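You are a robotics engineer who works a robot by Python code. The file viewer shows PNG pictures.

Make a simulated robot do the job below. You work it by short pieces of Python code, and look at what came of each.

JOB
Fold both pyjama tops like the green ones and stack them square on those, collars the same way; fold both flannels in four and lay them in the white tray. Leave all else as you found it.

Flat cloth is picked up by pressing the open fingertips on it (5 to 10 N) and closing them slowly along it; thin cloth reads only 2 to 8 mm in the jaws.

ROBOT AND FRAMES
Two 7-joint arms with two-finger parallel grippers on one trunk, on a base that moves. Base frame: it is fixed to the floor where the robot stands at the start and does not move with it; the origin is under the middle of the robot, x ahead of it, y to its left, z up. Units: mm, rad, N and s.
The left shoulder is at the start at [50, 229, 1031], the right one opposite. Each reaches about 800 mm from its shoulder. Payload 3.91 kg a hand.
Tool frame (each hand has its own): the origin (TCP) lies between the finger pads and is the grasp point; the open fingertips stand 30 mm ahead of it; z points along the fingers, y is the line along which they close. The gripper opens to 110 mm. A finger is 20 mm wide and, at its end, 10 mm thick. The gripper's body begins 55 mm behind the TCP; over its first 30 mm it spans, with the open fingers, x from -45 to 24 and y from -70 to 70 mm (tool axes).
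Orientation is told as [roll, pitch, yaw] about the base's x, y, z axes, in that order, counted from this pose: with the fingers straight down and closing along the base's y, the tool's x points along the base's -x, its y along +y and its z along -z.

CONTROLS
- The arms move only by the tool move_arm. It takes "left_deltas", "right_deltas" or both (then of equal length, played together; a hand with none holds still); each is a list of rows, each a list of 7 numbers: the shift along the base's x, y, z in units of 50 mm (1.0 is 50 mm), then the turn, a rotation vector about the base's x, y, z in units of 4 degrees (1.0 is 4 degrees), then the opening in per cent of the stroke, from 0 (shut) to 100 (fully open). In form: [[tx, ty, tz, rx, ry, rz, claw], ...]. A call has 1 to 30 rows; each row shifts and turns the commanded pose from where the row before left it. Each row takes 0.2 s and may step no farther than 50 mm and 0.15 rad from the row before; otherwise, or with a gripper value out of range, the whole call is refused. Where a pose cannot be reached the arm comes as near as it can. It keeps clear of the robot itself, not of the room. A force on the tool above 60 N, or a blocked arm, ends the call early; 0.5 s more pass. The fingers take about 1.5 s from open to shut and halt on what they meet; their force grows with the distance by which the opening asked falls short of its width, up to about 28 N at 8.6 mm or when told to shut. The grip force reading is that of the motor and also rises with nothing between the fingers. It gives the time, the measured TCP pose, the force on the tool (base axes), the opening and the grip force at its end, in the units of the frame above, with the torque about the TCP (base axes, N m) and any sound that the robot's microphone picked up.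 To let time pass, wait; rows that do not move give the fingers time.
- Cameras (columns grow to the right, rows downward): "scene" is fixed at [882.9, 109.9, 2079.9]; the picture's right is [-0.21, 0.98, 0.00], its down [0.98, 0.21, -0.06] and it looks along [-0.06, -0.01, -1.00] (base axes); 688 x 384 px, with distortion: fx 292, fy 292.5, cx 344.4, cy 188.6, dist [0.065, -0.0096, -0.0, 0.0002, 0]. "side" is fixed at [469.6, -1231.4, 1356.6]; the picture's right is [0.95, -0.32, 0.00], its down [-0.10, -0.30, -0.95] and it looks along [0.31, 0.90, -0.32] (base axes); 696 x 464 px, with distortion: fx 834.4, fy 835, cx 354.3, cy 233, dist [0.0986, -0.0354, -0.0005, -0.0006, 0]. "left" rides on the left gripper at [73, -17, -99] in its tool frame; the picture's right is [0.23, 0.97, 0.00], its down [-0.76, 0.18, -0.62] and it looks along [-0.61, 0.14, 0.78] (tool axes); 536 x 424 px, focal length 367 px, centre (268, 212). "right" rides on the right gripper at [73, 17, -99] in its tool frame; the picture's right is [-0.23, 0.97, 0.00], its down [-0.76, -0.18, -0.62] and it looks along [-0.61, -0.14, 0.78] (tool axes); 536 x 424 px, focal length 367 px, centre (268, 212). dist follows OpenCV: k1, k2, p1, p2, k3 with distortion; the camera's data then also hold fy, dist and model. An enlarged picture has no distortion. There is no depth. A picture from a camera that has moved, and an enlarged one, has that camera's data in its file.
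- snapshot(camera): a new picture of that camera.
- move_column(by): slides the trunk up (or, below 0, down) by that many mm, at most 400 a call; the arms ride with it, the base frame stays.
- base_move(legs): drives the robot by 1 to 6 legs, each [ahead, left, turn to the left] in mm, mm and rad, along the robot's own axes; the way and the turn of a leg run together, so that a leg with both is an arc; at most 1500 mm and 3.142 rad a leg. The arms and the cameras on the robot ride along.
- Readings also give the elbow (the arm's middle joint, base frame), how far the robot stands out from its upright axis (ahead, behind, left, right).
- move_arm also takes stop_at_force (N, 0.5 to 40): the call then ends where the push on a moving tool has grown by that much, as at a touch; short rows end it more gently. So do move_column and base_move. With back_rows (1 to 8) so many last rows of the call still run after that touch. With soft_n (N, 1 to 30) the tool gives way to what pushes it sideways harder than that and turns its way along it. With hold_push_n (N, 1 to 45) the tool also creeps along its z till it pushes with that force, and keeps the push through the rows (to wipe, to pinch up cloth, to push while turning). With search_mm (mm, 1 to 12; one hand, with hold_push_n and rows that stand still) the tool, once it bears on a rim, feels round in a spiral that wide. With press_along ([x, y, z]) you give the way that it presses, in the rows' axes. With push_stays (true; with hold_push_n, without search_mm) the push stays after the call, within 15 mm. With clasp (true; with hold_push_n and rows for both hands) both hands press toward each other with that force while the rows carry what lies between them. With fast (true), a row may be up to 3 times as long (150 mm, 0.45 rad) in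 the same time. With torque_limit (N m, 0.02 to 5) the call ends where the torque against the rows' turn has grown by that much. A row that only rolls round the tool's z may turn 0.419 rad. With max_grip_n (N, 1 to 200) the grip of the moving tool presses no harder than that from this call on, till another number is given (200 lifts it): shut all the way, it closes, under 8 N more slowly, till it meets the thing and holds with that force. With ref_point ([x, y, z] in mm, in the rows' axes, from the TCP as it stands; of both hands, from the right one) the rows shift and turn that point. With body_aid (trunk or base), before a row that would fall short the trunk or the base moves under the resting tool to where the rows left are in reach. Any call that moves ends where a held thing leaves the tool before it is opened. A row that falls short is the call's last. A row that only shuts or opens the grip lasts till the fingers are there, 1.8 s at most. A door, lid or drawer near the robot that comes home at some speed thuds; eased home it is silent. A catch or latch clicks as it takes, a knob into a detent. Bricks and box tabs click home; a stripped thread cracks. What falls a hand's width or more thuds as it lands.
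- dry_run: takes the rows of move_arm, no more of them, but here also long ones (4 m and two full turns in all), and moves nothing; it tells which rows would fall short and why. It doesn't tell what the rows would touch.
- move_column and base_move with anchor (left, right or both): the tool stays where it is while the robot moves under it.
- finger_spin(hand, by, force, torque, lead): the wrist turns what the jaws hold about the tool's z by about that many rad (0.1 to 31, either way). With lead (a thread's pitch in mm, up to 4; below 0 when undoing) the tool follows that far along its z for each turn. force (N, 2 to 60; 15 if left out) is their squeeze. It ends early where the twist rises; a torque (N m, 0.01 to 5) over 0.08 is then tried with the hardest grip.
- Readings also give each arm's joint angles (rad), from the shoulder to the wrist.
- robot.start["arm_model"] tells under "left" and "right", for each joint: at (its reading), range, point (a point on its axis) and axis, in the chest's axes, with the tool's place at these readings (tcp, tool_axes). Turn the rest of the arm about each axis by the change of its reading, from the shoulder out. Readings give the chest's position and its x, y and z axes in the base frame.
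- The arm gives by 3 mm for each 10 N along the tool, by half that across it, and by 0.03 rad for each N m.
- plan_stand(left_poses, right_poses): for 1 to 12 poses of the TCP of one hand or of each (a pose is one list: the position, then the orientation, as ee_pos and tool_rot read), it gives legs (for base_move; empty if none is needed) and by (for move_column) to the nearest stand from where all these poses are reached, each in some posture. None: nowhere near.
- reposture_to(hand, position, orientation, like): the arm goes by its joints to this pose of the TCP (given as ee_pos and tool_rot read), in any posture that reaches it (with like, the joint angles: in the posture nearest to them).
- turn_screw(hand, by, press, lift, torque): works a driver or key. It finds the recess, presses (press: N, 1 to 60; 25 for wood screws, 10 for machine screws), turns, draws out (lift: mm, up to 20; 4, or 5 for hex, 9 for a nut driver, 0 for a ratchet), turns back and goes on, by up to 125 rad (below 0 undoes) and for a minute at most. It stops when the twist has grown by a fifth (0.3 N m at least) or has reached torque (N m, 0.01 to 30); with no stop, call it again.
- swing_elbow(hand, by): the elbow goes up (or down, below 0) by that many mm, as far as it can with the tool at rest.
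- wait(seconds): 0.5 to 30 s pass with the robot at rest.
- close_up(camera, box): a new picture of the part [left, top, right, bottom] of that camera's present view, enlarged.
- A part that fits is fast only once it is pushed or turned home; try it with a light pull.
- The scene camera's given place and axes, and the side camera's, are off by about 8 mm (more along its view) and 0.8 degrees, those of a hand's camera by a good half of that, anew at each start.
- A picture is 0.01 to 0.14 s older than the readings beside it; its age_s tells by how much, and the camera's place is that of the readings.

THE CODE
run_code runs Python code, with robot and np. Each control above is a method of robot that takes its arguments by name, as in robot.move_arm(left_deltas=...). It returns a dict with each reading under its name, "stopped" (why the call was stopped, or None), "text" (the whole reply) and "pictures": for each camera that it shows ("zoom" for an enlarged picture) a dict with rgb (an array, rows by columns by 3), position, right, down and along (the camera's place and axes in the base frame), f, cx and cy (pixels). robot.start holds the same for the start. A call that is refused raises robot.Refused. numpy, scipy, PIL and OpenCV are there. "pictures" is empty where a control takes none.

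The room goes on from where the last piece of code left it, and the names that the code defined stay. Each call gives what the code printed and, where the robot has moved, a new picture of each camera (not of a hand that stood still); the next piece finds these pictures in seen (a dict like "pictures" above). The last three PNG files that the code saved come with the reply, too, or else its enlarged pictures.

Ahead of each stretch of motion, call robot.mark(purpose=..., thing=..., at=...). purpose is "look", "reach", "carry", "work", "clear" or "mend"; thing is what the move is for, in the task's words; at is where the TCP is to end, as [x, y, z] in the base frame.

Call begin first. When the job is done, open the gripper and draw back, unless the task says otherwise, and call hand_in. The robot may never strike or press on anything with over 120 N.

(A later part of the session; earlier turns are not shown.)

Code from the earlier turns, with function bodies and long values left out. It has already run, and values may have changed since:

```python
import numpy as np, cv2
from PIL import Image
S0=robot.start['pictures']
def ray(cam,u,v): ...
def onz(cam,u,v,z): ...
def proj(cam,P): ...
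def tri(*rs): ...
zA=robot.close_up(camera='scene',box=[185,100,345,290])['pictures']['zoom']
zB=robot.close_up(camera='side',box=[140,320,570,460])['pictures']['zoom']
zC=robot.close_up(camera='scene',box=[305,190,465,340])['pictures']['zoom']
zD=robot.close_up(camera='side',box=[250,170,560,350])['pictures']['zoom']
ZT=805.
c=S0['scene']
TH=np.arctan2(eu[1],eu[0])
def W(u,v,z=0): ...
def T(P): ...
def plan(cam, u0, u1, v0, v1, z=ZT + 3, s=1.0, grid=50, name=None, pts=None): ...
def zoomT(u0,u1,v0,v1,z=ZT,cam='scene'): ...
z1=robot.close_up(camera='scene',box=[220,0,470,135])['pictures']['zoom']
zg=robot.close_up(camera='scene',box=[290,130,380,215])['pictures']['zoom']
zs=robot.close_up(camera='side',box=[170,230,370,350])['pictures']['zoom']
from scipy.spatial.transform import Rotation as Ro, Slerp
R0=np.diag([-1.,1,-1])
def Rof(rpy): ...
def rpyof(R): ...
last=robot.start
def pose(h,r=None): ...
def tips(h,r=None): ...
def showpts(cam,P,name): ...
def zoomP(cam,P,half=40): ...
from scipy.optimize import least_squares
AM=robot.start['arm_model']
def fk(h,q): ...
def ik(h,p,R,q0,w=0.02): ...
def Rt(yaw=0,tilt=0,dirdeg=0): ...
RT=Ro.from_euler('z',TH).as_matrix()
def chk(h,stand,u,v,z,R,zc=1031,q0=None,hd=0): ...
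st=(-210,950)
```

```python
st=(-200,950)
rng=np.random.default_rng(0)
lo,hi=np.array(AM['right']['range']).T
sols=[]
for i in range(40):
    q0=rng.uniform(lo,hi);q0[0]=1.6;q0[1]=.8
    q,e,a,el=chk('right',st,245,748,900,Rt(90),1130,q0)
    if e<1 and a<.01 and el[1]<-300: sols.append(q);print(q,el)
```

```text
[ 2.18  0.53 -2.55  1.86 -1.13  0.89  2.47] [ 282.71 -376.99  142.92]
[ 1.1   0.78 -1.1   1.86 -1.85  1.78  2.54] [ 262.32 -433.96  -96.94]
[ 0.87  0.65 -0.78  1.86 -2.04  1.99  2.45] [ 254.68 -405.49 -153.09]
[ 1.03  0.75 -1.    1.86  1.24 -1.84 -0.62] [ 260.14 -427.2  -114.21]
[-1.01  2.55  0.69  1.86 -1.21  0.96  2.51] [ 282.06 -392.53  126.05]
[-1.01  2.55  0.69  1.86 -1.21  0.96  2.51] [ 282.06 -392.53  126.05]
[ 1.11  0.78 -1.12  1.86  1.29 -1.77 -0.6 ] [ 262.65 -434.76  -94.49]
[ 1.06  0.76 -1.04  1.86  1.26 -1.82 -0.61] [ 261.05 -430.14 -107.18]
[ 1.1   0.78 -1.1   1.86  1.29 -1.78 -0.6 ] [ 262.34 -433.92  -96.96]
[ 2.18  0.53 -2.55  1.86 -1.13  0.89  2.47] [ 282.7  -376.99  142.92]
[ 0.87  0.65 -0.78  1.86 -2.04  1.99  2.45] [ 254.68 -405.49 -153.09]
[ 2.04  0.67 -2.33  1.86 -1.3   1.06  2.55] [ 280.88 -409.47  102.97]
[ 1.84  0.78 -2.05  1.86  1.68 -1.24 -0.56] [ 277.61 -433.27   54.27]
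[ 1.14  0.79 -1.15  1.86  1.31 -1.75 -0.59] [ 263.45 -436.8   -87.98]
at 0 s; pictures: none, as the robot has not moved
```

```python
qn=np.array([1.6,.82,-1.72,1.86,1.55,-1.45,-.55])
def chktip(h,stand,u,v,hh,R,zc,q0,hd=0):
    p=np.array([u,v,ZT+hh])-30*R[:,2]
    return chk(h,stand,*p,R,zc,q0,hd)
for zc in (1031,1100,1160):
    print(zc);q=qn
    for (u,hh,t) in ((245,0,0),(245,120,10),(210,260,25),(160,350,30),(250,250,25),(350,150,20),(270,80,30),(195,15,40)):
        q,e,a,el=chktip('right',st,u,748,hh,Rt(90,t,0),zc,q)
        print(u,hh,t,q,round(e),round(a,2),el)
    print('mid',chktip('right',st,330,955,0,Rt(180),zc,qn))
    print('mid',chktip('left',st,185,955,0,Rt(0),zc,qn))
    print('mid',chktip('right',st,260,880,290,Rt(90,10),zc,qn))
```

```text
1031
245 0 0 [ 1.65  0.84 -1.69  1.86  1.6  -1.5  -0.55] 0 0.0 [ 271.27 -446.48   14.99]
245 120 10 [ 1.86  0.88 -1.56  1.95  1.68 -1.64 -0.5 ] 0 0.0 [ 253.15 -455.73   61.68]
210 260 25 [ 2.14  0.91 -1.39  2.03  1.77 -1.79 -0.42] 0 0.0 [ 222.05 -461.09  114.07]
160 350 30 [ 2.34  0.86 -1.28  1.96  1.92 -1.94 -0.39] 0 0.0 [ 201.45 -451.86  154.53]
250 250 25 [ 2.09  0.87 -1.44  1.93  1.69 -1.73 -0.5 ] 0 0.0 [ 235.44 -452.54  110.1 ]
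350 150 20 [ 1.87  0.74 -1.58  1.64  1.53 -1.54 -0.67] 0 0.0 [ 280.83 -424.06   71.77]
270 80 30 [ 1.76  0.98 -1.63  2.19  1.22 -1.41 -0.33] 0 0.0 [ 235.68 -475.56   34.87]
195 15 40 [ 2.29  0.76 -2.55  2.49  0.79 -1.03  0.36] 16 0.05 [ 235.1  -434.34  141.62]
mid (array([ 1.6 ,  0.11, -1.63,  1.15,  1.62, -1.53, -2.1 ]), np.float64(0.0005032459075044076), np.float64(2.9782022590859607e-06), array([ 360.24, -242.91,    6.53]))
mid (array([ 1.66,  0.3 , -1.68,  1.83,  1.63, -1.46,  1.52]), np.float64(0.00029366460061009043), np.float64(2.569370062976764e-06), array([350.87, 302.17,  24.61]))
mid (array([ 2.13,  0.35, -1.45,  1.4 ,  1.9 , -1.88, -0.45]), np.float64(0.0001799052485542545), np.float64(1.0858161866055603e-06), array([ 300.38, -317.66,  161.03]))
1100
245 0 0 [ 1.53  0.82 -1.76  1.83  1.48 -1.37 -0.55] 0 0.0 [ 275.33 -442.39  -13.2 ]
245 120 10 [ 1.74  0.91 -1.64  2.01  1.54 -1.51 -0.46] 0 0.0 [ 253.96 -460.79   34.04]
210 260 25 [ 2.02  0.98 -1.45  2.19  1.65 -1.67 -0.35] 0 0.0 [ 219.97 -474.99   84.15]
160 350 30 [ 2.23  0.96 -1.31  2.18  1.85 -1.83 -0.3 ] 0 0.0 [ 199.83 -471.81  122.78]
250 250 25 [ 1.98  0.93 -1.5   2.08  1.58 -1.62 -0.43] 0 0.0 [ 233.8  -466.1    80.53]
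350 150 20 [ 1.76  0.77 -1.63  1.71  1.43 -1.42 -0.62] 0 0.0 [ 281.55 -431.58   42.74]
270 80 30 [ 1.61  0.98 -1.7   2.2   1.02 -1.32 -0.26] 0 0.0 [ 238.8  -475.61    4.33]
195 15 40 [ 1.34  1.07 -1.86  2.49  0.39 -1.36  0.06] 0 0.0 [ 210.03 -491.61  -43.66]
mid (array([ 1.49,  0.09, -1.7 ,  1.11,  1.56, -1.41, -2.12]), np.float64(0.000536579240905497), np.float64(3.099407686119641e-06), array([ 359.3 , -237.92,  -27.14]))
mid (array([ 1.43,  0.3 , -1.66,  1.8 ,  1.41, -1.48,  1.52]), np.float64(0.000298943094399079), np.float64(2.6295032690367357e-06), array([348.69, 301.89, -44.22]))
mid (array([ 2.03,  0.42, -1.49,  1.59,  1.83, -1.76, -0.37]), np.float64(0.00013039591939625303), np.float64(7.75124139908881e-07), array([ 310.77, -337.07,  129.63]))
1160
245 0 0 [ 1.42  0.78 -1.81  1.77  1.39 -1.26 -0.55] 0 0.0 [ 279.81 -434.25  -39.26]
245 120 10 [ 1.63  0.91 -1.7   2.02  1.41 -1.4  -0.44] 0 0.0 [ 256.48 -460.85    9.73]
210 260 25 [ 1.9   1.02 -1.52  2.29  1.5  -1.58 -0.3 ] 0 0.0 [ 219.41 -482.65   58.69]
160 350 30 [ 2.12  1.03 -1.35  2.34  1.75 -1.73 -0.24] 0 0.0 [ 198.35 -484.37   96.23]
250 250 25 [ 1.86  0.97 -1.56  2.16  1.44 -1.52 -0.38] 0 0.0 [ 233.63 -473.35   55.28]
350 150 20 [ 1.65  0.78 -1.67  1.73  1.33 -1.32 -0.58] 0 0.0 [ 283.33 -433.34   16.98]
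270 80 30 [ 1.46  0.96 -1.75  2.16  0.84 -1.24 -0.21] 0 0.0 [ 242.07 -471.91  -24.28]
195 15 40 [ 1.17  1.02 -1.9   2.37  0.19 -1.29  0.12] 0 0.0 [ 211.05 -483.67  -75.43]
mid (array([ 1.39,  0.06, -1.76,  1.03,  1.52, -1.31, -2.15]), np.float64(0.0006234604899896661), np.float64(3.4170735846503012e-06), array([ 355.18, -227.21,  -57.85]))
mid (array([ 1.37,  0.28, -1.77,  1.74,  1.33, -1.35,  1.5 ]), np.float64(0.0017478836280315035), np.float64(3.1322170394814856e-06), array([346.34, 295.02, -65.66]))
mid (array([ 1.93,  0.46, -1.53,  1.7 ,  1.75, -1.67, -0.31]), np.float64(9.015378789309719e-05), np.float64(5.875080005314663e-07), array([ 318.56, -347.81,  101.2 ]))
at 0 s; pictures: none, as the robot has not moved
```

```python
from scipy.interpolate import PchipInterpolator
HANDS=('left','right')
claw={'left':110.,'right':110.}
LOG=[]
def upd(r,quiet=False):
    global last
    last=r; LOG.append(r)
    if not quiet: rep()
    return r
def tipT(h,r=None):
    p,R=pose(h,r); q=T(p+30*R[:,2]); q[2]-=ZT; return q
def rep():
    r=last
    print('t',r['time_s'],'stopped:',r['stopped'],'| base',standT())
    for h in HANDS:
        p,R=pose(h);Rr=RT.T@R
        print(' ',h,'tip',np.round(tipT(h),1),'z',np.round(Rr[:,2],2),'y',np.round(Rr[:,1],2),'w',r[h+'_gripper_width'],'g',r[h+'_grasp_force'],'F',np.round(RT.T@np.array(r[h+'_ft_force']),1),'q',np.round(r[h+'_joint angles'],2))
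    for l in r['text'].split('\n'):
        if not any(l.startswith(k) for k in ('time_s','left_','right_','trunk travel','robot x','stands out','chest')): print('  >',l)
def standT():
    x,y,a=last['robot x, y, heading'];p=T([x,y,0]);return np.array([p[0],p[1],np.degrees(a-TH)])
def drive(u,v,hd=0,**kw):
    x,y,a=last['robot x, y, heading'];P=W(u,v);d=np.array([P[0]-x,P[1]-y]);th=TH+np.radians(hd)-a
    d=np.array([[np.cos(a),np.sin(a)],[-np.sin(a),np.cos(a)]])@d
    if abs(th)>1e-3:
        V=np.array([[np.sin(th),-(1-np.cos(th))],[1-np.cos(th),np.sin(th)]])/th;d=np.linalg.solve(V,d)
    return upd(robot.base_move(legs=[[float(d[0]),float(d[1]),float(th)]],**kw))
def TW(u,v,hh): return W(u,v,ZT+hh)
def mark(purpose,thing,u,v,hh): robot.mark(purpose=purpose,thing=thing,at=[round(float(x),1) for x in TW(u,v,hh+30)])
def mkrows(wp,step=30.,rstep=.10,ns=None,ease=True):
    """wp: {hand:[(u,v,h,R or None,opening mm or None),...]} fingertip waypoints in table axes"""
    K=len(next(iter(wp.values())));D={}
    for h,ws in wp.items():
        p,R=pose(h);P=[p+30*R[:,2]];Rs=[R];G=[claw[h]]
        for w in ws:
            P.append(TW(*w[:3]));Rs.append(Rs[-1] if w[3] is None else RT@w[3]);G.append(G[-1] if w[4] is None else w[4])
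        D[h]=(np.array(P),Ro.from_matrix(np.array(Rs)),np.array(G,float))
    seg=np.zeros(K)
    for h,(P,Rs,G) in D.items():
        seg=np.maximum(seg,np.linalg.norm(np.diff(P,axis=0),axis=1)/step)
        seg=np.maximum(seg,(Rs[1:]*Rs[:-1].inv()).magnitude()/rstep)
        seg=np.maximum(seg,np.abs(np.diff(G))/16)
    seg=np.maximum(seg,.3)
    if ns is not None: seg=np.array(ns,float)
    tk=np.r_[0,np.cumsum(seg)]
    for extra in range(40):
        n=int(np.ceil(tk[-1]))+extra+(1 if ease else 0)
        wts=np.ones(n)
        if ease and n>=4: wts[0]=wts[-1]=.5
        ts=np.r_[0,np.cumsum(wts)]/wts.sum()*tk[-1];ts[-1]=tk[-1]
        out={};ok=True
        for h,(P,Rs,G) in D.items():
            pp=PchipInterpolator(tk,P)(ts) if K>1 else P[0]+np.outer(ts/tk[-1],P[1]-P[0])
            rr=Slerp(tk,Rs)(ts);gg=np.interp(ts,tk,G)
            tcp=pp-30*rr.as_matrix()[:,:,2]
            dp=np.diff(tcp,axis=0);dr=(rr[1:]*rr[:-1].inv()).as_rotvec()
            if np.linalg.norm(dp,axis=1).max()>49.5 or np.linalg.norm(dr,axis=1).max()>.148: ok=False
            out[h]=np.c_[dp/50,np.degrees(dr)/4,np.clip(gg[1:]/1.1,0,100)]
        if ok: return out
def dry(wp,**kw):
    rows=mkrows(wp,**kw);n=len(next(iter(rows.values())))
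    k=int(np.ceil(n/30));o={}
    for h,a in rows.items():
        L=[]
        for i in range(0,n,k):
            b=a[i:i+k];r=Ro.identity()
            for x in b: r=Ro.from_rotvec(np.radians(x[3:6]*4))*r
            L.append(list(b[:,:3].sum(0))+list(np.degrees(r.as_rotvec())/4)+[b[-1,6]])
        o[h+'_deltas']=np.array(L).tolist()
    t=robot.dry_run(**o)['text'];print(n,'rows:',t);return t
def go(wp,step=30.,rstep=.10,ns=None,ease=True,quiet=False,**kw):
    rows=mkrows(wp,step,rstep,ns,ease);n=len(next(iter(rows.values())))
    k=int(np.ceil(n/30));m=int(np.ceil(n/k))
    for i in range(0,n,m):
        r=robot.move_arm(**{h+'_deltas':a[i:i+m].tolist() for h,a in rows.items()},**kw)
        for h,a in rows.items(): claw[h]=float(a[i:i+m][-1,6]*1.1)
        upd(r,True)
        if r['stopped']: break
    if not quiet or r['stopped']: rep()
    return r
mark('reach','blue pyjama top',245,748,150)
upd(robot.move_column(by=70),True)
Rr=Rt(90); pr=np.array([430,-202,1000.])
q,e,a,el=ik('right',pr-np.array([0,0,1101]),Rr,qn);print(q,e,a)
upd(robot.reposture_to(hand='right',position=pr.tolist(),orientation=rpyof(Rr).tolist(),like=q.tolist()))
drive(-220,950)
```

```text
[ 1.82  0.85 -1.59  1.88  1.78 -1.68 -0.53] 5.4698963756222346e-05 2.3367639896722922e-07
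t 5.2 stopped: None | base [-559.59  282.57   19.91]
  left tip [-83.  524.3 196.5] z [ 0. -0. -1.] y [-0.33  0.94 -0.  ] w 110.0 g 0.1 F [ 0.   0.  -0.1] q [ 1.83  0.29 -1.59  1.23  1.79 -1.7   0.95]
  right tip [-86.1 238.5 164.7] z [-0.  0. -1.] y [-0.94 -0.34  0.  ] w 110.0 g 0.0 F [ 0.2  0.2 -0.1] q [ 1.76  0.85 -1.53  1.88  1.75 -1.71 -0.52]
t 11.0 stopped: None | base [-217.82  948.61    0.03]
  left tip [ 314.4 1012.8  197. ] z [-0. -0. -1.] y [ 0.01  1.   -0.  ] w 110.0 g 0.0 F [-0.   0.1  0. ] q [ 1.83  0.29 -1.59  1.23  1.79 -1.7   0.95]
  right tip [213.7 745.  165.1] z [-0.  0. -1.] y [-1.    0.01  0.  ] w 110.0 g 0.0 F [ 0.  -0.1 -0.2] q [ 1.76  0.85 -1.52  1.88  1.76 -1.71 -0.52]
at 11 s; pictures: scene, right, left, side
```

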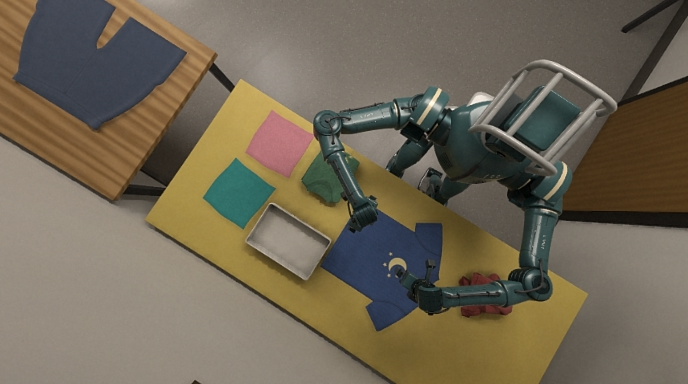

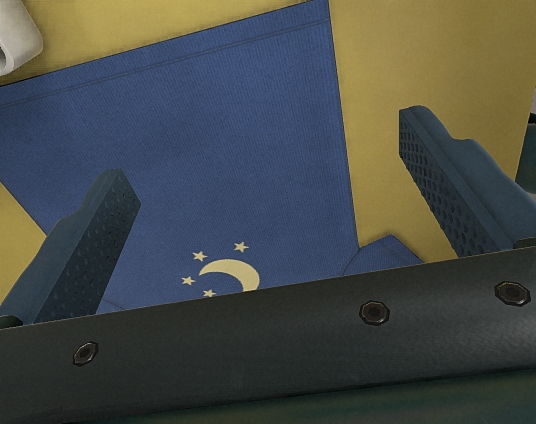

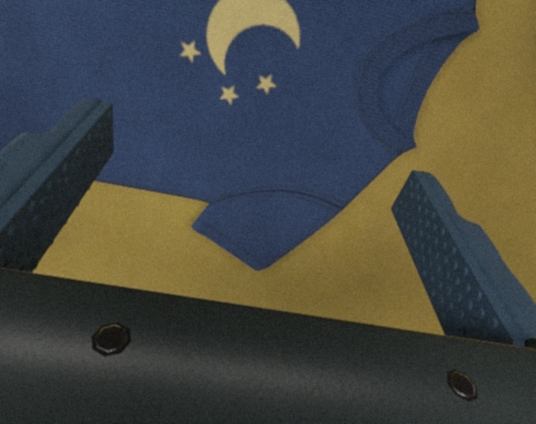

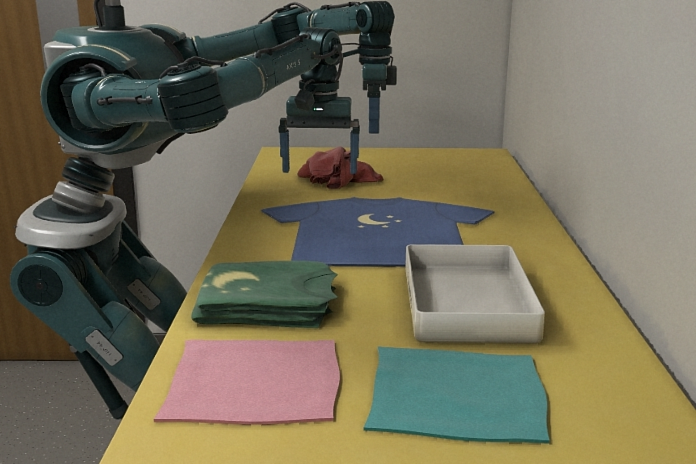

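```python
P1=dict(seen); L1=last
for nm,cam,pts in (('R',seen['right'],{'hemN':(328,-1),'armN':(358,247),'s1':(241,246),'s2':(199,256),'s3':(187,281),'s4':(208,293),'slvN':(389,234)}),
   ('L',seen['left'],{'s2':(190,50),'s3':(229,94),'s4':(266,84),'neckN':(478,30),'neckF':(415,147),'slvFa':(193,227),'slvFb':(259,269),'armF':(208,202)}),
   ('S',zC,{'hemN':(286,25),'hemF':(179,197),'armN':(422,106),'armF':(313,284),'s1':(360,164),'s2':(344,191),'s3':(354,219),'s4':(376,221),'slvN':(424,85),'slvNb':(491,85),'neckN':(483,229),'neckF':(448,288),'slvFa':(294,299),'slvFb':(323,360)})):
    for k,p in pts.items(): print(nm,k,T(onz(cam,*p,809)))
showpts(zoomP('side',tips('right'),45),tips('right'),'a.png')
showpts(zoomP('side',tips('left'),40),tips('left'),'b.png')
showpts(zoomP('scene',np.r_[tips('left'),tips('right')],55),np.r_[tips('left'),tips('right')],'c.png');
```

```text
R hemN [165.81 723.49 809.  ]
R armN [165.64 967.64 809.  ]
R s1 [289.51 935.73 809.  ]
R s2 [339.22 939.4  809.  ]
R s3 [367.57 975.64 809.  ]
R s4 [ 350.77 1002.55  809.  ]
R slvN [131.99 956.18 809.  ]
L s2 [338.83 951.83 809.  ]
L s3 [368.5  989.14 809.  ]
L s4 [ 352.53 1019.43  809.  ]
L neckN [ 272.81 1176.07  809.  ]
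L neckF [ 380.78 1175.35  809.  ]
L slvFa [532.93 972.64 809.  ]
L slvFb [ 585.44 1061.68  809.  ]
L armF [492.95 985.27 809.  ]
S hemN [164.53 733.03 809.  ]
S hemF [499.7 733.7 809. ]
S armN [158.38 996.   809.  ]
S armF [501.35 995.26 809.  ]
S s1 [294.61 958.62 809.  ]
S s2 [346.25 959.33 809.  ]
S s3 [376.23 997.2  809.  ]
S s4 [ 359.68 1029.61  809.  ]
S slvN [126.89 980.76 809.  ]
S slvNb [  67.41 1075.33  809.  ]
S neckN [ 276.86 1185.63  809.  ]
S neckF [ 388.95 1186.04  809.  ]
S slvFa [538.36 981.59 809.  ]
S slvFb [ 595.69 1072.97  809.  ]
at 11 s; pictures: a.png, b.png, c.png
```

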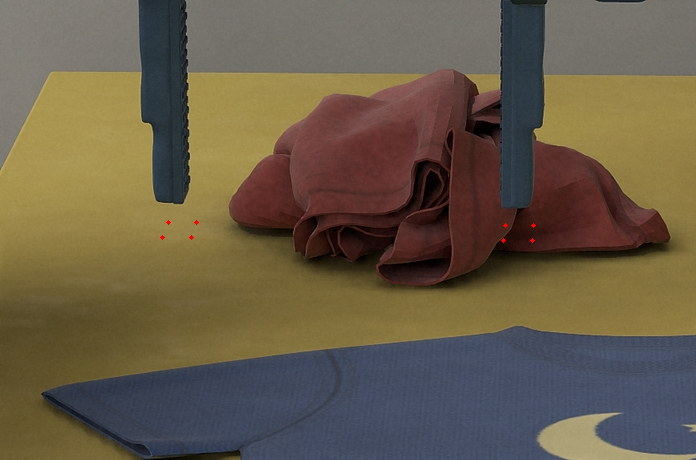

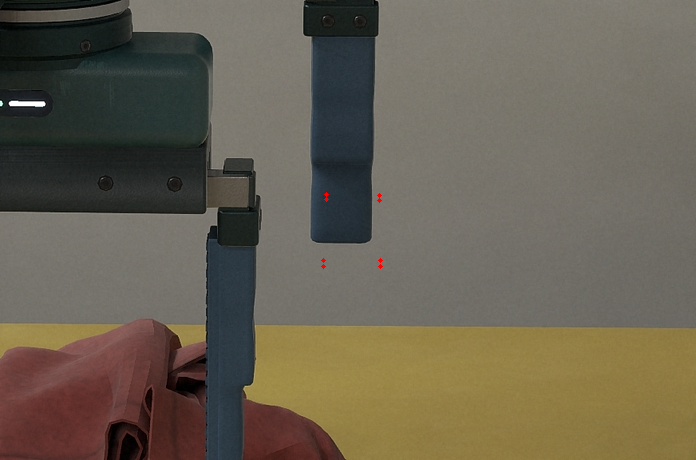

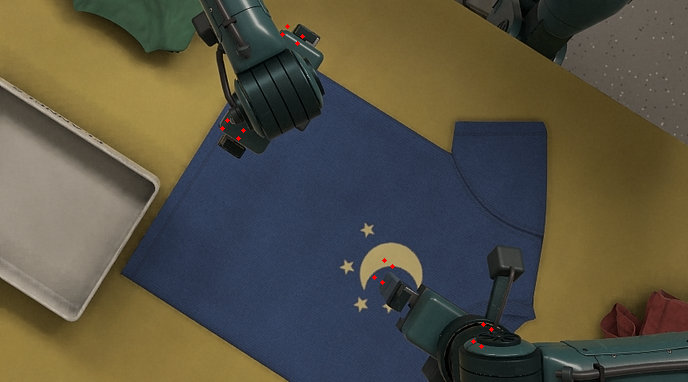

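```python
def fixcam(cam,d,hand=None):
    c=dict(cam);B=np.array([cam['right'],cam['down'],cam['along']]).T
    B2=B@Ro.from_rotvec(d[3:]).as_matrix()
    c['position']=np.array(cam['position'])+B@d[:3];c['right'],c['down'],c['along']=B2.T
    return c
OBS=[] # (camname,cam,pointname or (hand,xyz),pixel,sigma_mm)
def add(n,cam,pts):
    for k,p in pts.items(): OBS.append((n,cam,k,p))
add('right',P1['right'],{'hemN':(328,-1),'armN':(358,247),'s1':(241,246),'s2':(199,256),'s3':(187,281),'s4':(208,293),'slvN':(389,234)})
add('left',P1['left'],{'s2':(190,50),'s3':(229,94),'s4':(266,84),'neckN':(478,30),'neckF':(415,147),'slvFa':(193,227),'slvFb':(259,269),'armF':(208,202)})
add('scene',zC,{'hemN':(286,25),'hemF':(179,197),'armN':(422,106),'armF':(313,284),'s1':(360,164),'s2':(344,191),'s3':(354,219),'s4':(376,221),'slvN':(424,85),'slvNb':(491,85),'neckN':(483,229),'neckF':(448,288),'slvFa':(294,299),'slvFb':(323,360)})
add('side',zD,{'slvN':(72,145),'slvNb':(25,117),'slvFa':(505,149),'slvFb':(551,121),'neckN':(231,88),'neckF':(337,89),'s1':(250,154),'s2':(304,154),'s3':(333,142),'s4':(315,132),'armN':(111,143),'armF':(465,146)})
fl={'pink1':((357,20),(23,382)),'pink2':((442,70),(74,255)),'pink3':((388,157),(313,255)),'pink4':((303,106),(312,382)),
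'teal1':((284,116),(362,397)),'teal2':((363,177),(386,266)),'teal3':((299,260),(635,280)),'teal4':((218,197),(661,416))}
add('scene',zA,{k:v[0] for k,v in fl.items()});add('side',zB,{k:v[1] for k,v in fl.items()})
add('right',S0['right'],{'pink1':(357,234),'tabA':(181,184)});add('scene',S0['scene'],{'tabA':(240.5,79.5)})
add('left',S0['left'],{})
# fingertip observations: (camname,cam,told point,pixel offset)
FT=[]
def addft(n,cam,P,off): FT.append((n,cam,P,proj(cam,P)[0]+np.array(off)))
s=robot.start
addft('side',zoomP('side',tips('left',s),40),tips('left',s)[[2,3]].mean(0),(-23,-28))
addft('scene',zoomP('scene',tips('left',s),32),tips('left',s).mean(0),(8.5,-5))
addft('scene',zoomP('scene',tips('right',s),32),tips('right',s).mean(0),(0,-20))
addft('side',zoomP('side',tips('right'),45),tips('right').mean(0),(-4,-31))
addft('side',zoomP('side',tips('left'),40),tips('left').mean(0),(-11,-24))
CN=['scene','side','left','right']
def bundle():
    names=sorted({o[2] for o in OBS});init={}
    for n,cam,k,p in OBS:
        if n=='scene' or k not in init: init[k]=onz(cam,*p,800)
    x0=np.r_[np.zeros(24),800,np.concatenate([init[k] for k in names])]
    def f(x):
        D={n:x[6*i:6*i+6] for i,n in enumerate(CN)};zc=x[24];Pn=dict(zip(names,x[25:].reshape(-1,3)));r=[]
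        for n in CN:
            sg=np.array([5,5,8,.009,.009,.009]) if n in('scene','side') else np.array([4,4,5,.009,.009,.009])
            r+=list(D[n]/sg)
        for k in names: r.append((Pn[k][2]-(zc-4.5 if k.startswith('tab') else zc))/1.2)
        for n,cam,k,p in OBS:
            c=fixcam(cam,D[n]);dist=np.linalg.norm(Pn[k]-c['position'])
            r+=list((proj(c,Pn[k])[0]-p)*dist/c['f']/1.5)
        for n,cam,P,p in FT:
            c=fixcam(cam,D[n]);dist=np.linalg.norm(P-c['position'])
            r+=list((proj(c,P)[0]-p)*dist/c['f']/3)
        r+=[(x[24]-ZPRI[0])/ZPRI[1]]
        return np.array(r)
    s=least_squares(f,x0,x_scale='jac',loss='soft_l1');x=s.x
    print('cost',s.cost,'z cloth',x[24]);print('ft res',s.fun[-1-2*len(FT):-1]*3)
    return {n:x[6*i:6*i+6] for i,n in enumerate(CN)},dict(zip(names,x[25:].reshape(-1,3)))
ZPRI=(800,30)
CAL,PTS=bundle()
for n in CN: print(n,CAL[n][:3],np.degrees(CAL[n][3:]))
for k,p in PTS.items(): print(k,T(p))
```

```text
cost 18.860417370749623 z cloth 801.3958448359966
ft res [ 1.84 -1.94 -0.78  1.91  1.08  5.17 -2.64  2.11 -0.07 -0.48]
scene [-0.24 -0.73 20.14] [ 0.12 -0.1  -0.39]
side [1.11 4.09 0.27] [-0.17  0.13 -0.23]
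left [ 1.   -3.24  5.42] [ 0.13  0.38 -0.52]
right [ 1.11  2.85 -4.49] [-0.31  0.7   0.02]
armF [493.9  989.23 800.96]
armN [156.46 987.02 800.79]
hemF [493.78 730.93 801.4 ]
hemN [160.92 727.67 801.41]
neckF [ 379.66 1178.1   800.99]
neckN [ 269.93 1177.02  801.23]
pink1 [ 42.55 186.69 801.12]
pink2 [ 35.9  403.37 801.69]
pink3 [255.07 408.62 801.77]
pink4 [262.23 193.52 800.95]
s1 [289.16 952.03 801.47]
s2 [339.94 953.67 801.77]
s3 [369.   991.42 801.84]
s4 [ 352.46 1022.15  801.59]
slvFa [530.82 976.5  801.69]
slvFb [ 586.3  1066.96  801.33]
slvN [122.38 972.92 801.72]
slvNb [  64.26 1066.12  801.25]
tabA [  4.59  -2.36 796.62]
teal1 [301.44 171.61 801.36]
teal2 [320.53 387.33 801.88]
teal3 [540.17 369.46 801.13]
teal4 [520.89 150.69 801.61]
at 11 s; pictures: 035_zoom.png, 036_zoom.png, 037_zoom.png
```

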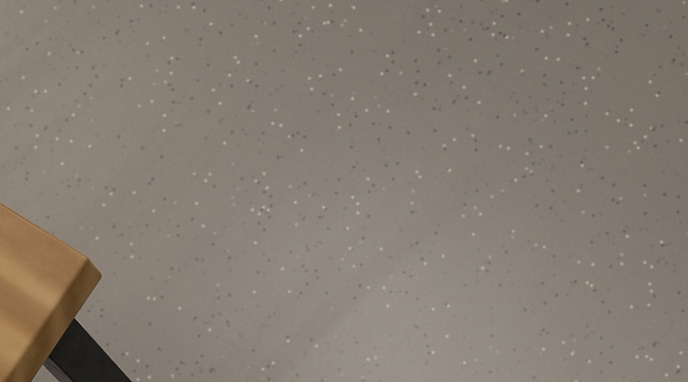

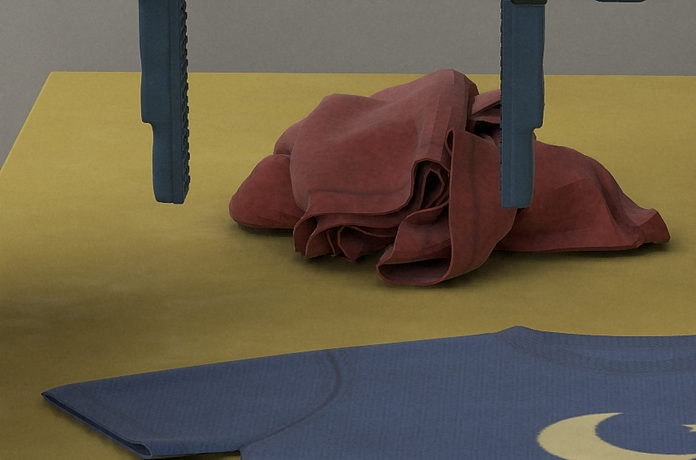

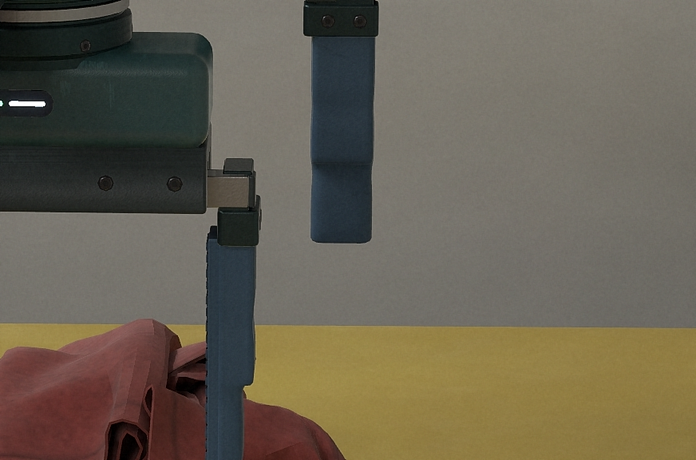

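```python
ZT=796.
def C(n,cam): return fixcam(cam,CAL[n])
def zoomT(u0,u1,v0,v1,hh=0,cam='scene'):
    P=[W(u,v,ZT+z) for u in (u0,u1) for v in (v0,v1) for z in (0,hh)]
    px=proj(C(cam,S0[cam]),P); H,Wd=S0[cam]['rgb'].shape[:2]
    box=[max(0,int(px[:,0].min())),max(0,int(px[:,1].min())),min(Wd,int(px[:,0].max())+1),min(H,int(px[:,1].max())+1)]
    return C(cam,robot.close_up(camera=cam,box=box)['pictures']['zoom'])
def top(u0,u1,v0,v1,hh=5,s=None,name='a.png',pts=None,grid=50):
    s=s or min(1000/(v1-v0),800/(u1-u0))
    z=zoomT(u0,u1,v0,v1);plan(z,u0,u1,v0,v1,z=ZT+hh,s=s,name=name,pts=pts,grid=grid);return z
def sidev(u0,u1,v0,v1,hh,name='b.png'):
    z=zoomT(u0,u1,v0,v1,hh,'side');Image.fromarray(z['rgb']).save(name);return z
top(-20,330,400,720,hh=37,name='c.png')
mark('reach','blue pyjama top',241,940,0)
go({'left':[(255,1120,70,Rt(-75),56),(241,1138,14,Rt(-90),50)],'right':[(236,744,70,Rt(90),56),(241,744,14,Rt(90),50)]},step=40,rstep=.14)
sidev(120,420,720,760,120);
```

```text
t 14.0 stopped: None | base [-217.67  948.77    0.03]
  left tip [ 240.9 1137.8   13.9] z [ 0.  0. -1.] y [1. 0. 0.] w 51.1 g 0.0 F [ 0.2 -0.  -0.1] q [ 1.5   0.77 -1.71  1.78  1.48 -1.4  -0.55]
  right tip [241.3 744.6  13.6] z [-0.  0. -1.] y [-1.  0.  0.] w 51.9 g 0.1 F [-0.  -0.2 -0.1] q [ 1.48  0.8  -1.68  1.78  1.47 -1.41 -0.59]
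  > left joints allow a turn about the tool's z of: [2.443, -3.491]
  > right joints allow a turn about the tool's z of: [3.491, -2.269]
at 14 s; pictures: scene, right, left, side, c.png, b.png
```

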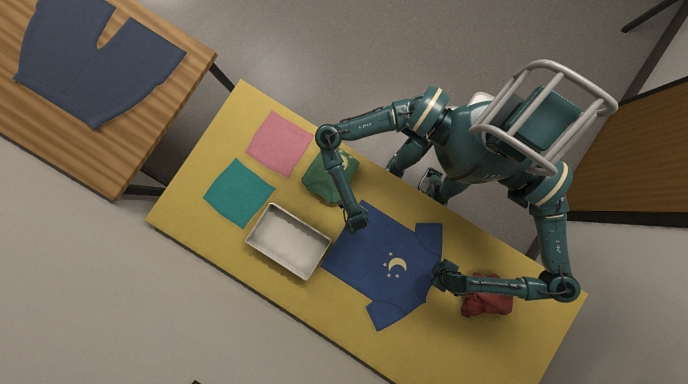

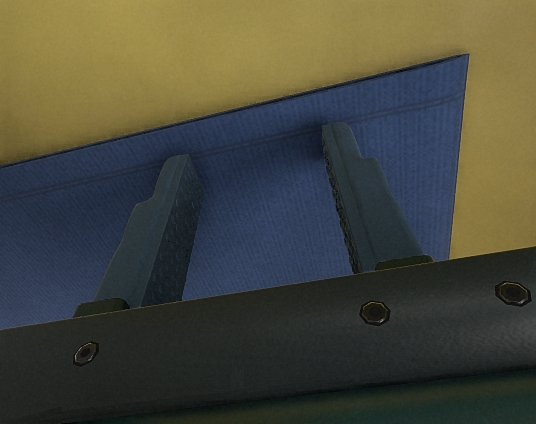

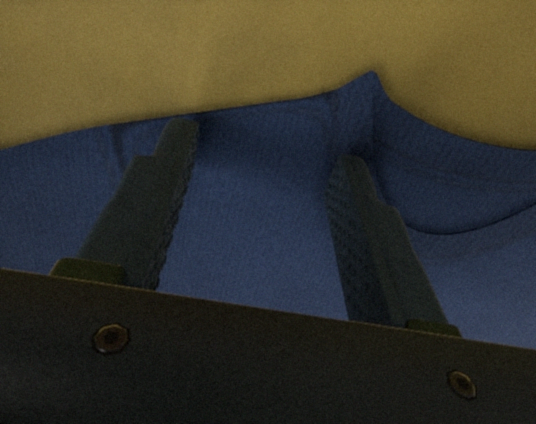

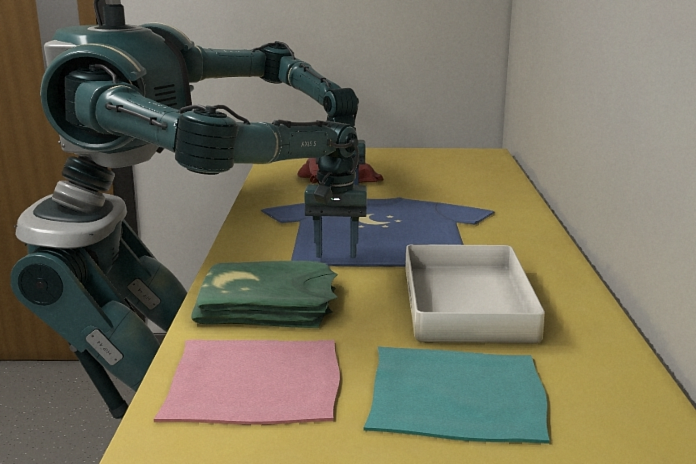

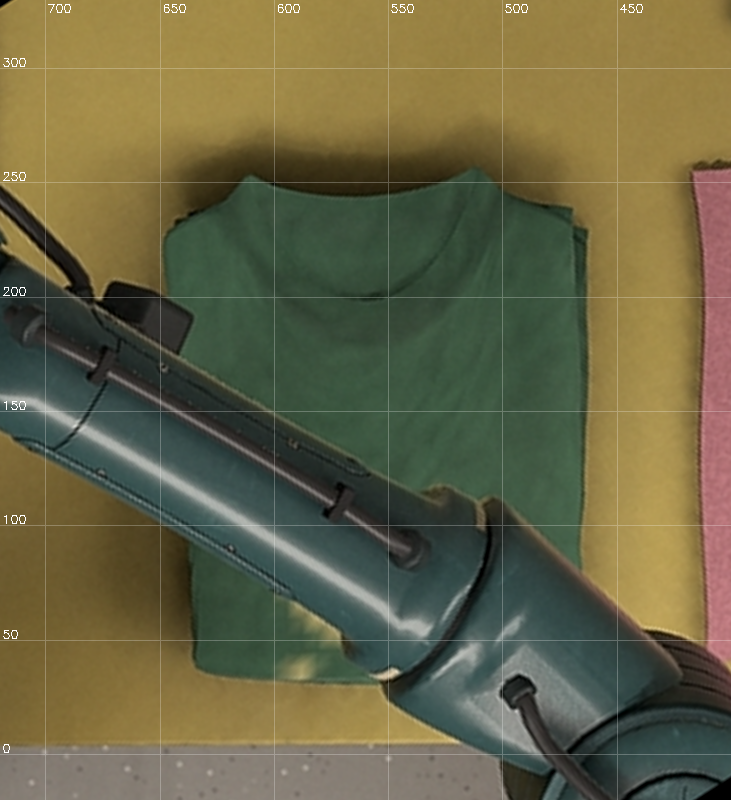

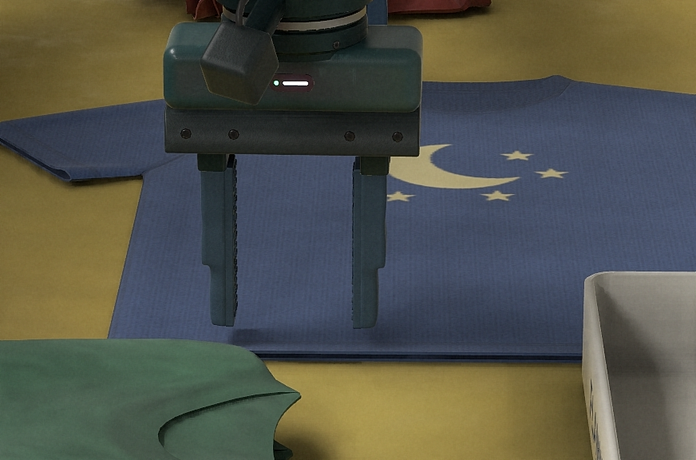

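```python
cr=C('right',seen['right']);cl=C('left',seen['left'])
print(T(onz(cr,469,54,801)),T(onz(cr,200,123,801)),T(onz(cl,373,71,801)),T(onz(cl,200,114,801)))
def pinch(hands,n=7,per=4.,pre=3,shift=None):
    rows={}
    for h in hands:
        g0=claw[h];k=int(np.ceil((max(claw[x] for x in hands)-14)/per))
        gs=[g0]*pre+list(np.linspace(g0,14,k+1)[1:])+[0,0,0]
        a=np.zeros((len(gs),7));a[:,6]=np.array(gs)/1.1
        if shift and h in shift: a[pre:pre+k,:3]=(RT@np.array(shift[h],float))/50/k
        rows[h+'_deltas']=a.tolist();
    r=robot.move_arm(**rows,hold_push_n=n)
    for h in hands: claw[h]=0.
    return upd(r)
go({'left':[(241,1137,6,None,50)],'right':[(241,741,6,None,50)]},quiet=True,ease=False)
pinch(HANDS)
sidev(120,420,720,760,120);
```

```text
[158.08 727.05 801.  ] [264.7  730.26 801.  ] [ 271.38 1180.04  801.  ] [ 214.58 1149.77  801.  ]
t 25.2 stopped: None | base [-217.67  948.77    0.03]
  left tip [ 242.2 1137.5    5.6] z [ 0.01 -0.01 -1.  ] y [ 1.   -0.    0.01] w 5.1 g 6.5 F [ 0.9 -0.3  7.1] q [ 1.48  0.77 -1.71  1.77  1.46 -1.38 -0.56]
  right tip [240.9 741.5   3.3] z [ 0. -0. -1.] y [-1.  0. -0.] w 5.1 g 4.8 F [-0.3 -0.   6.8] q [ 1.45  0.81 -1.68  1.77  1.44 -1.4  -0.59]
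  > left joints allow a turn about the tool's z of: [2.443, -3.491]
  > right joints allow a turn about the tool's z of: [3.665, -2.269]
at 25 s; pictures: scene, right, left, side, b.png
```

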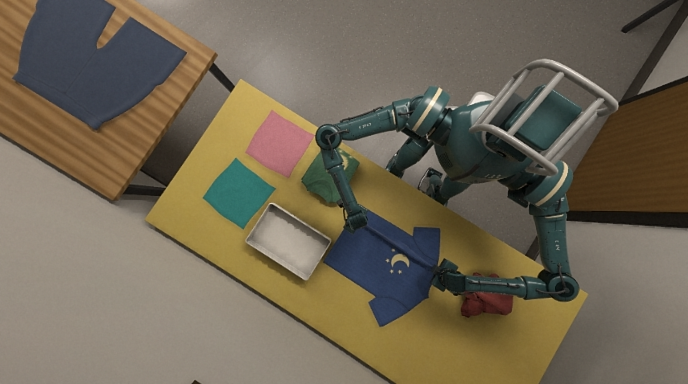

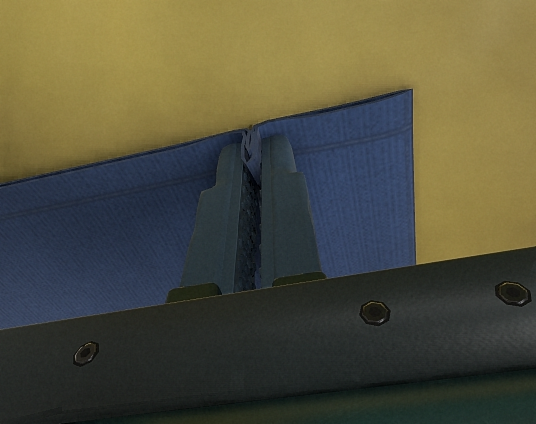

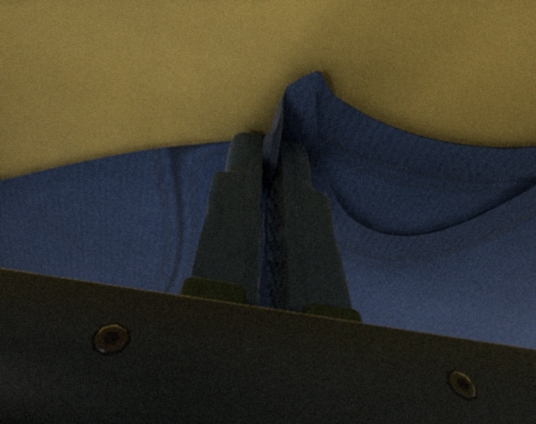

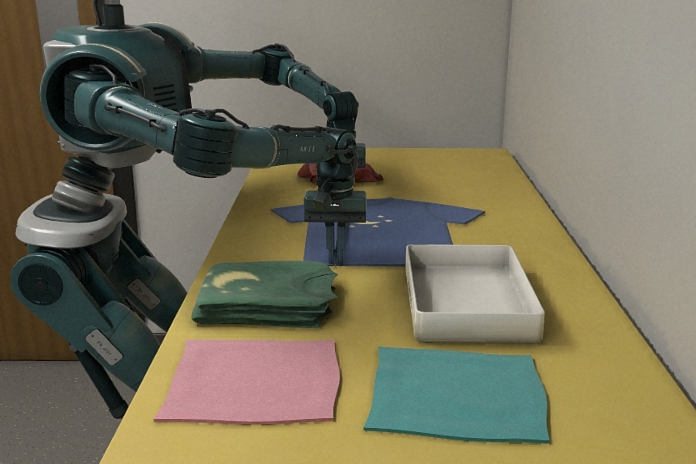

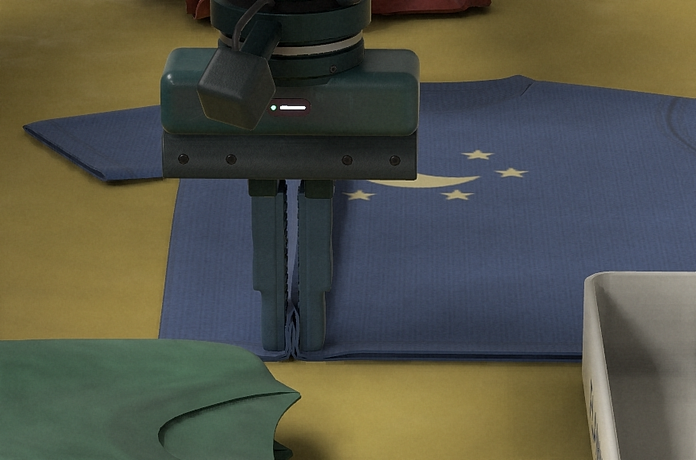

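```python
def both(path,vl,vr,yl=-90,yr=90):
    return {'left':[(u,vl,hh,Rt(yl,t),None) for u,hh,t in path],'right':[(u,vr,hh,Rt(yr,t),None) for u,hh,t in path]}
mark('work','blue pyjama top',170,950,350)
wp=both([(243,40,0),(245,130,10),(215,260,22),(170,352,28)],1148,749)
wp['left'][0]=(243,1140,40,Rt(-90),None);wp['right'][0]=(243,743,40,Rt(90),None)
dry(wp)
go(wp,step=26)
sidev(50,450,740,1150,400);
```

```text
14 rows: every row is in reach
t 28.7 stopped: None | base [-217.67  948.77    0.03]
  left tip [ 168.8 1147.5  348.9] z [ 0.46  0.   -0.89] y [0.89 0.   0.46] w 4.8 g 5.6 F [ 0.2 -0.8 -0.3] q [ 2.13  0.92 -1.29  2.11  1.79 -1.84 -0.34]
  right tip [169.4 748.7 347.3] z [ 0.46 -0.   -0.89] y [-0.89  0.   -0.46] w 5.1 g 4.2 F [-0.1  1.8 -1.3] q [ 2.1   0.92 -1.26  2.12  1.78 -1.85 -0.34]
  > left joints allow a turn about the tool's z of: [2.618, -3.316]
  > right joints allow a turn about the tool's z of: [3.316, -2.618]
at 29 s; pictures: scene, right, left, side, b.png
```

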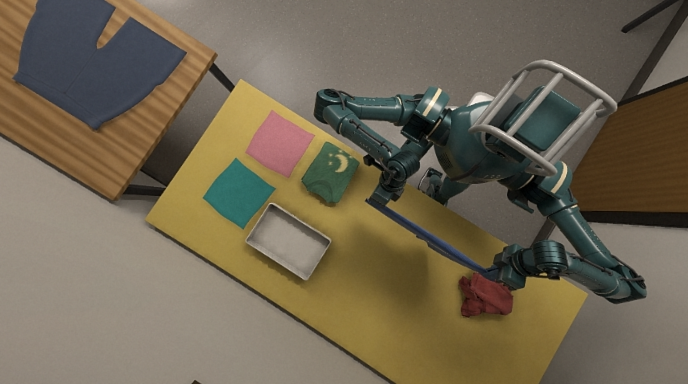

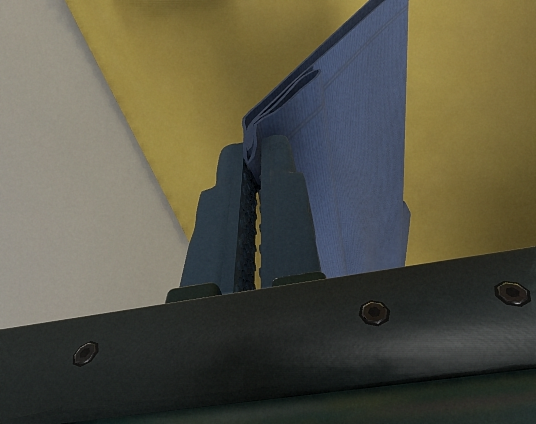

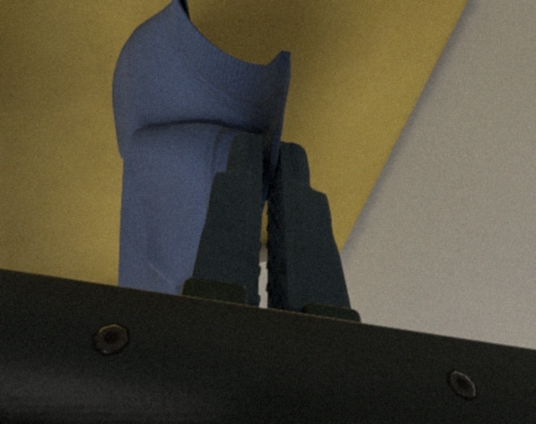

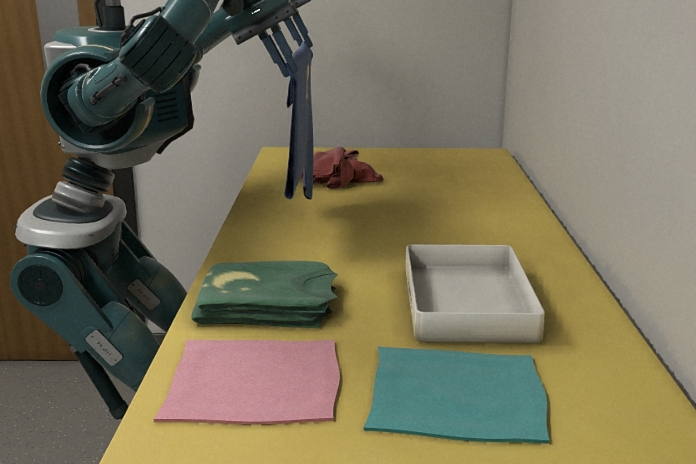

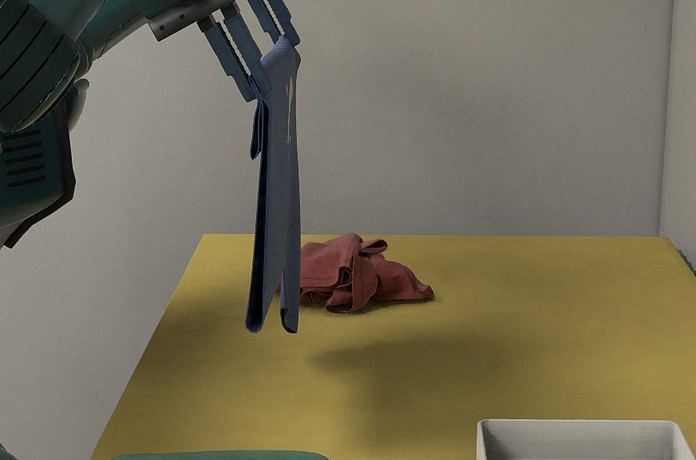

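```python
mark('work','blue pyjama top',385,950,143)
wp=both([(190,322,26),(290,228,20),(386,143,12)],1147.5,748.7)
dry(wp)
go(wp,step=22)
top(100,500,700,1250,name='a.png')
sidev(150,450,740,1150,200);
```

```text
11 rows: every row is in reach
t 32.2 stopped: None | base [-217.67  948.77    0.03]
  left tip [ 386.3 1147.3  141.5] z [ 0.21  0.   -0.98] y [ 0.98 -0.    0.21] w 4.8 g 5.6 F [ 0.1 -0.5 -0.6] q [ 1.68  0.58 -1.58  1.31  1.5  -1.48 -0.84]
  right tip [386.  748.6 142.8] z [ 0.21  0.   -0.98] y [-0.98 -0.01 -0.21] w 4.9 g 4.3 F [-0.   0.9 -0.8] q [ 1.66  0.58 -1.56  1.31  1.49 -1.49 -0.85]
  > left joints allow a turn about the tool's z of: [2.094, -3.84]
  > right joints allow a turn about the tool's z of: [3.84, -2.094]
at 33 s; pictures: scene, right, left, side, a.png, b.png
```

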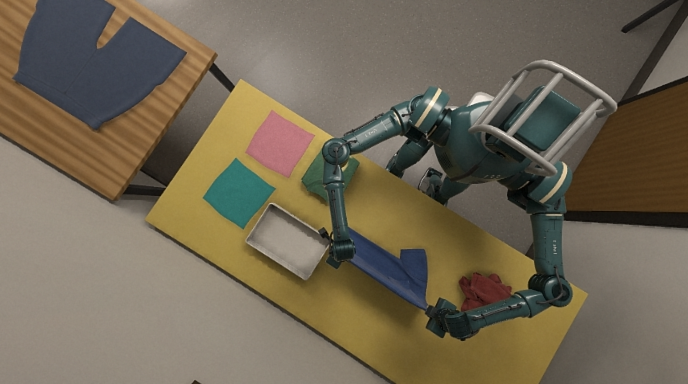

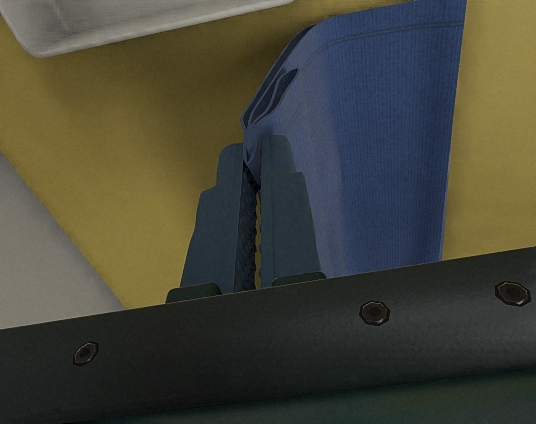

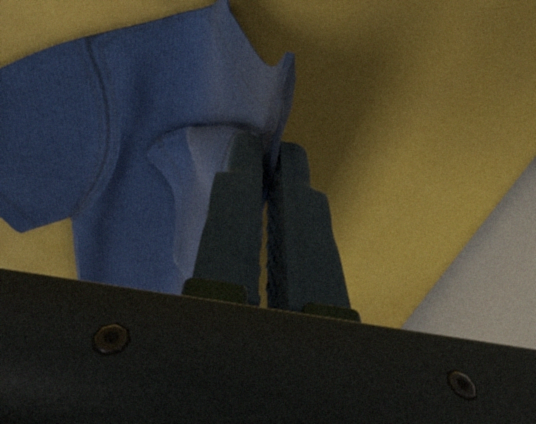

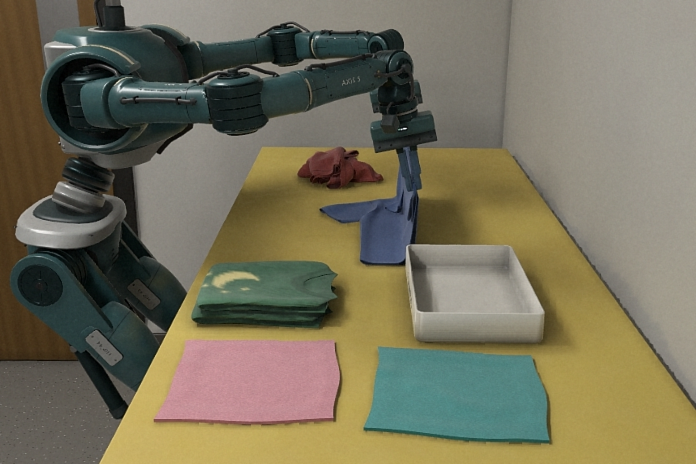

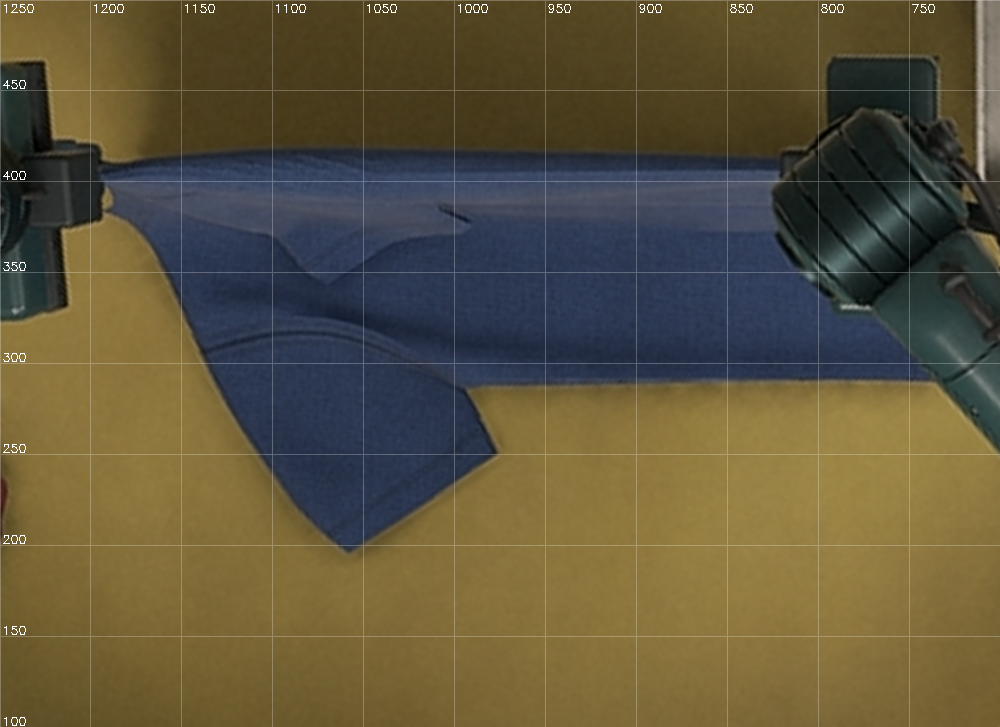

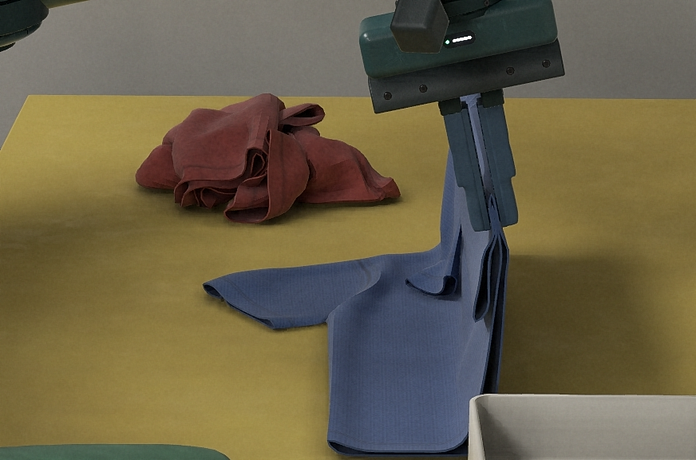

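```python
mark('work','blue pyjama top',216,950,18)
wp=both([(342,133,16),(280,76,27),(216,18,38)],1147.5,748.7)
dry(wp)
go(wp,step=18)
top(100,500,700,1250,hh=10,name='a.png')
sidev(150,450,740,1150,100);
```

```text
9 rows: every row is in reach
t 35.5 stopped: None | base [-217.67  948.77    0.03]
  left tip [ 215.4 1148.4   19.2] z [ 0.62 -0.   -0.79] y [0.79 0.   0.62] w 4.8 g 6.0 F [ 0.3 -1.2 -0.2] q [ 1.36  1.03 -1.81  2.35  0.51 -1.28 -0.02]
  right tip [215.8 748.4  18.4] z [ 0.61 -0.   -0.79] y [-0.79  0.   -0.61] w 4.9 g 3.8 F [ 0.2  2.1 -1.1] q [ 1.33  1.02 -1.78  2.35  0.51 -1.3  -0.02]
  > left joints allow a turn about the tool's z of: [3.491, -4.538]
  > right joints allow a turn about the tool's z of: [4.538, -3.491]
at 36 s; pictures: scene, right, left, side, a.png, b.png
```

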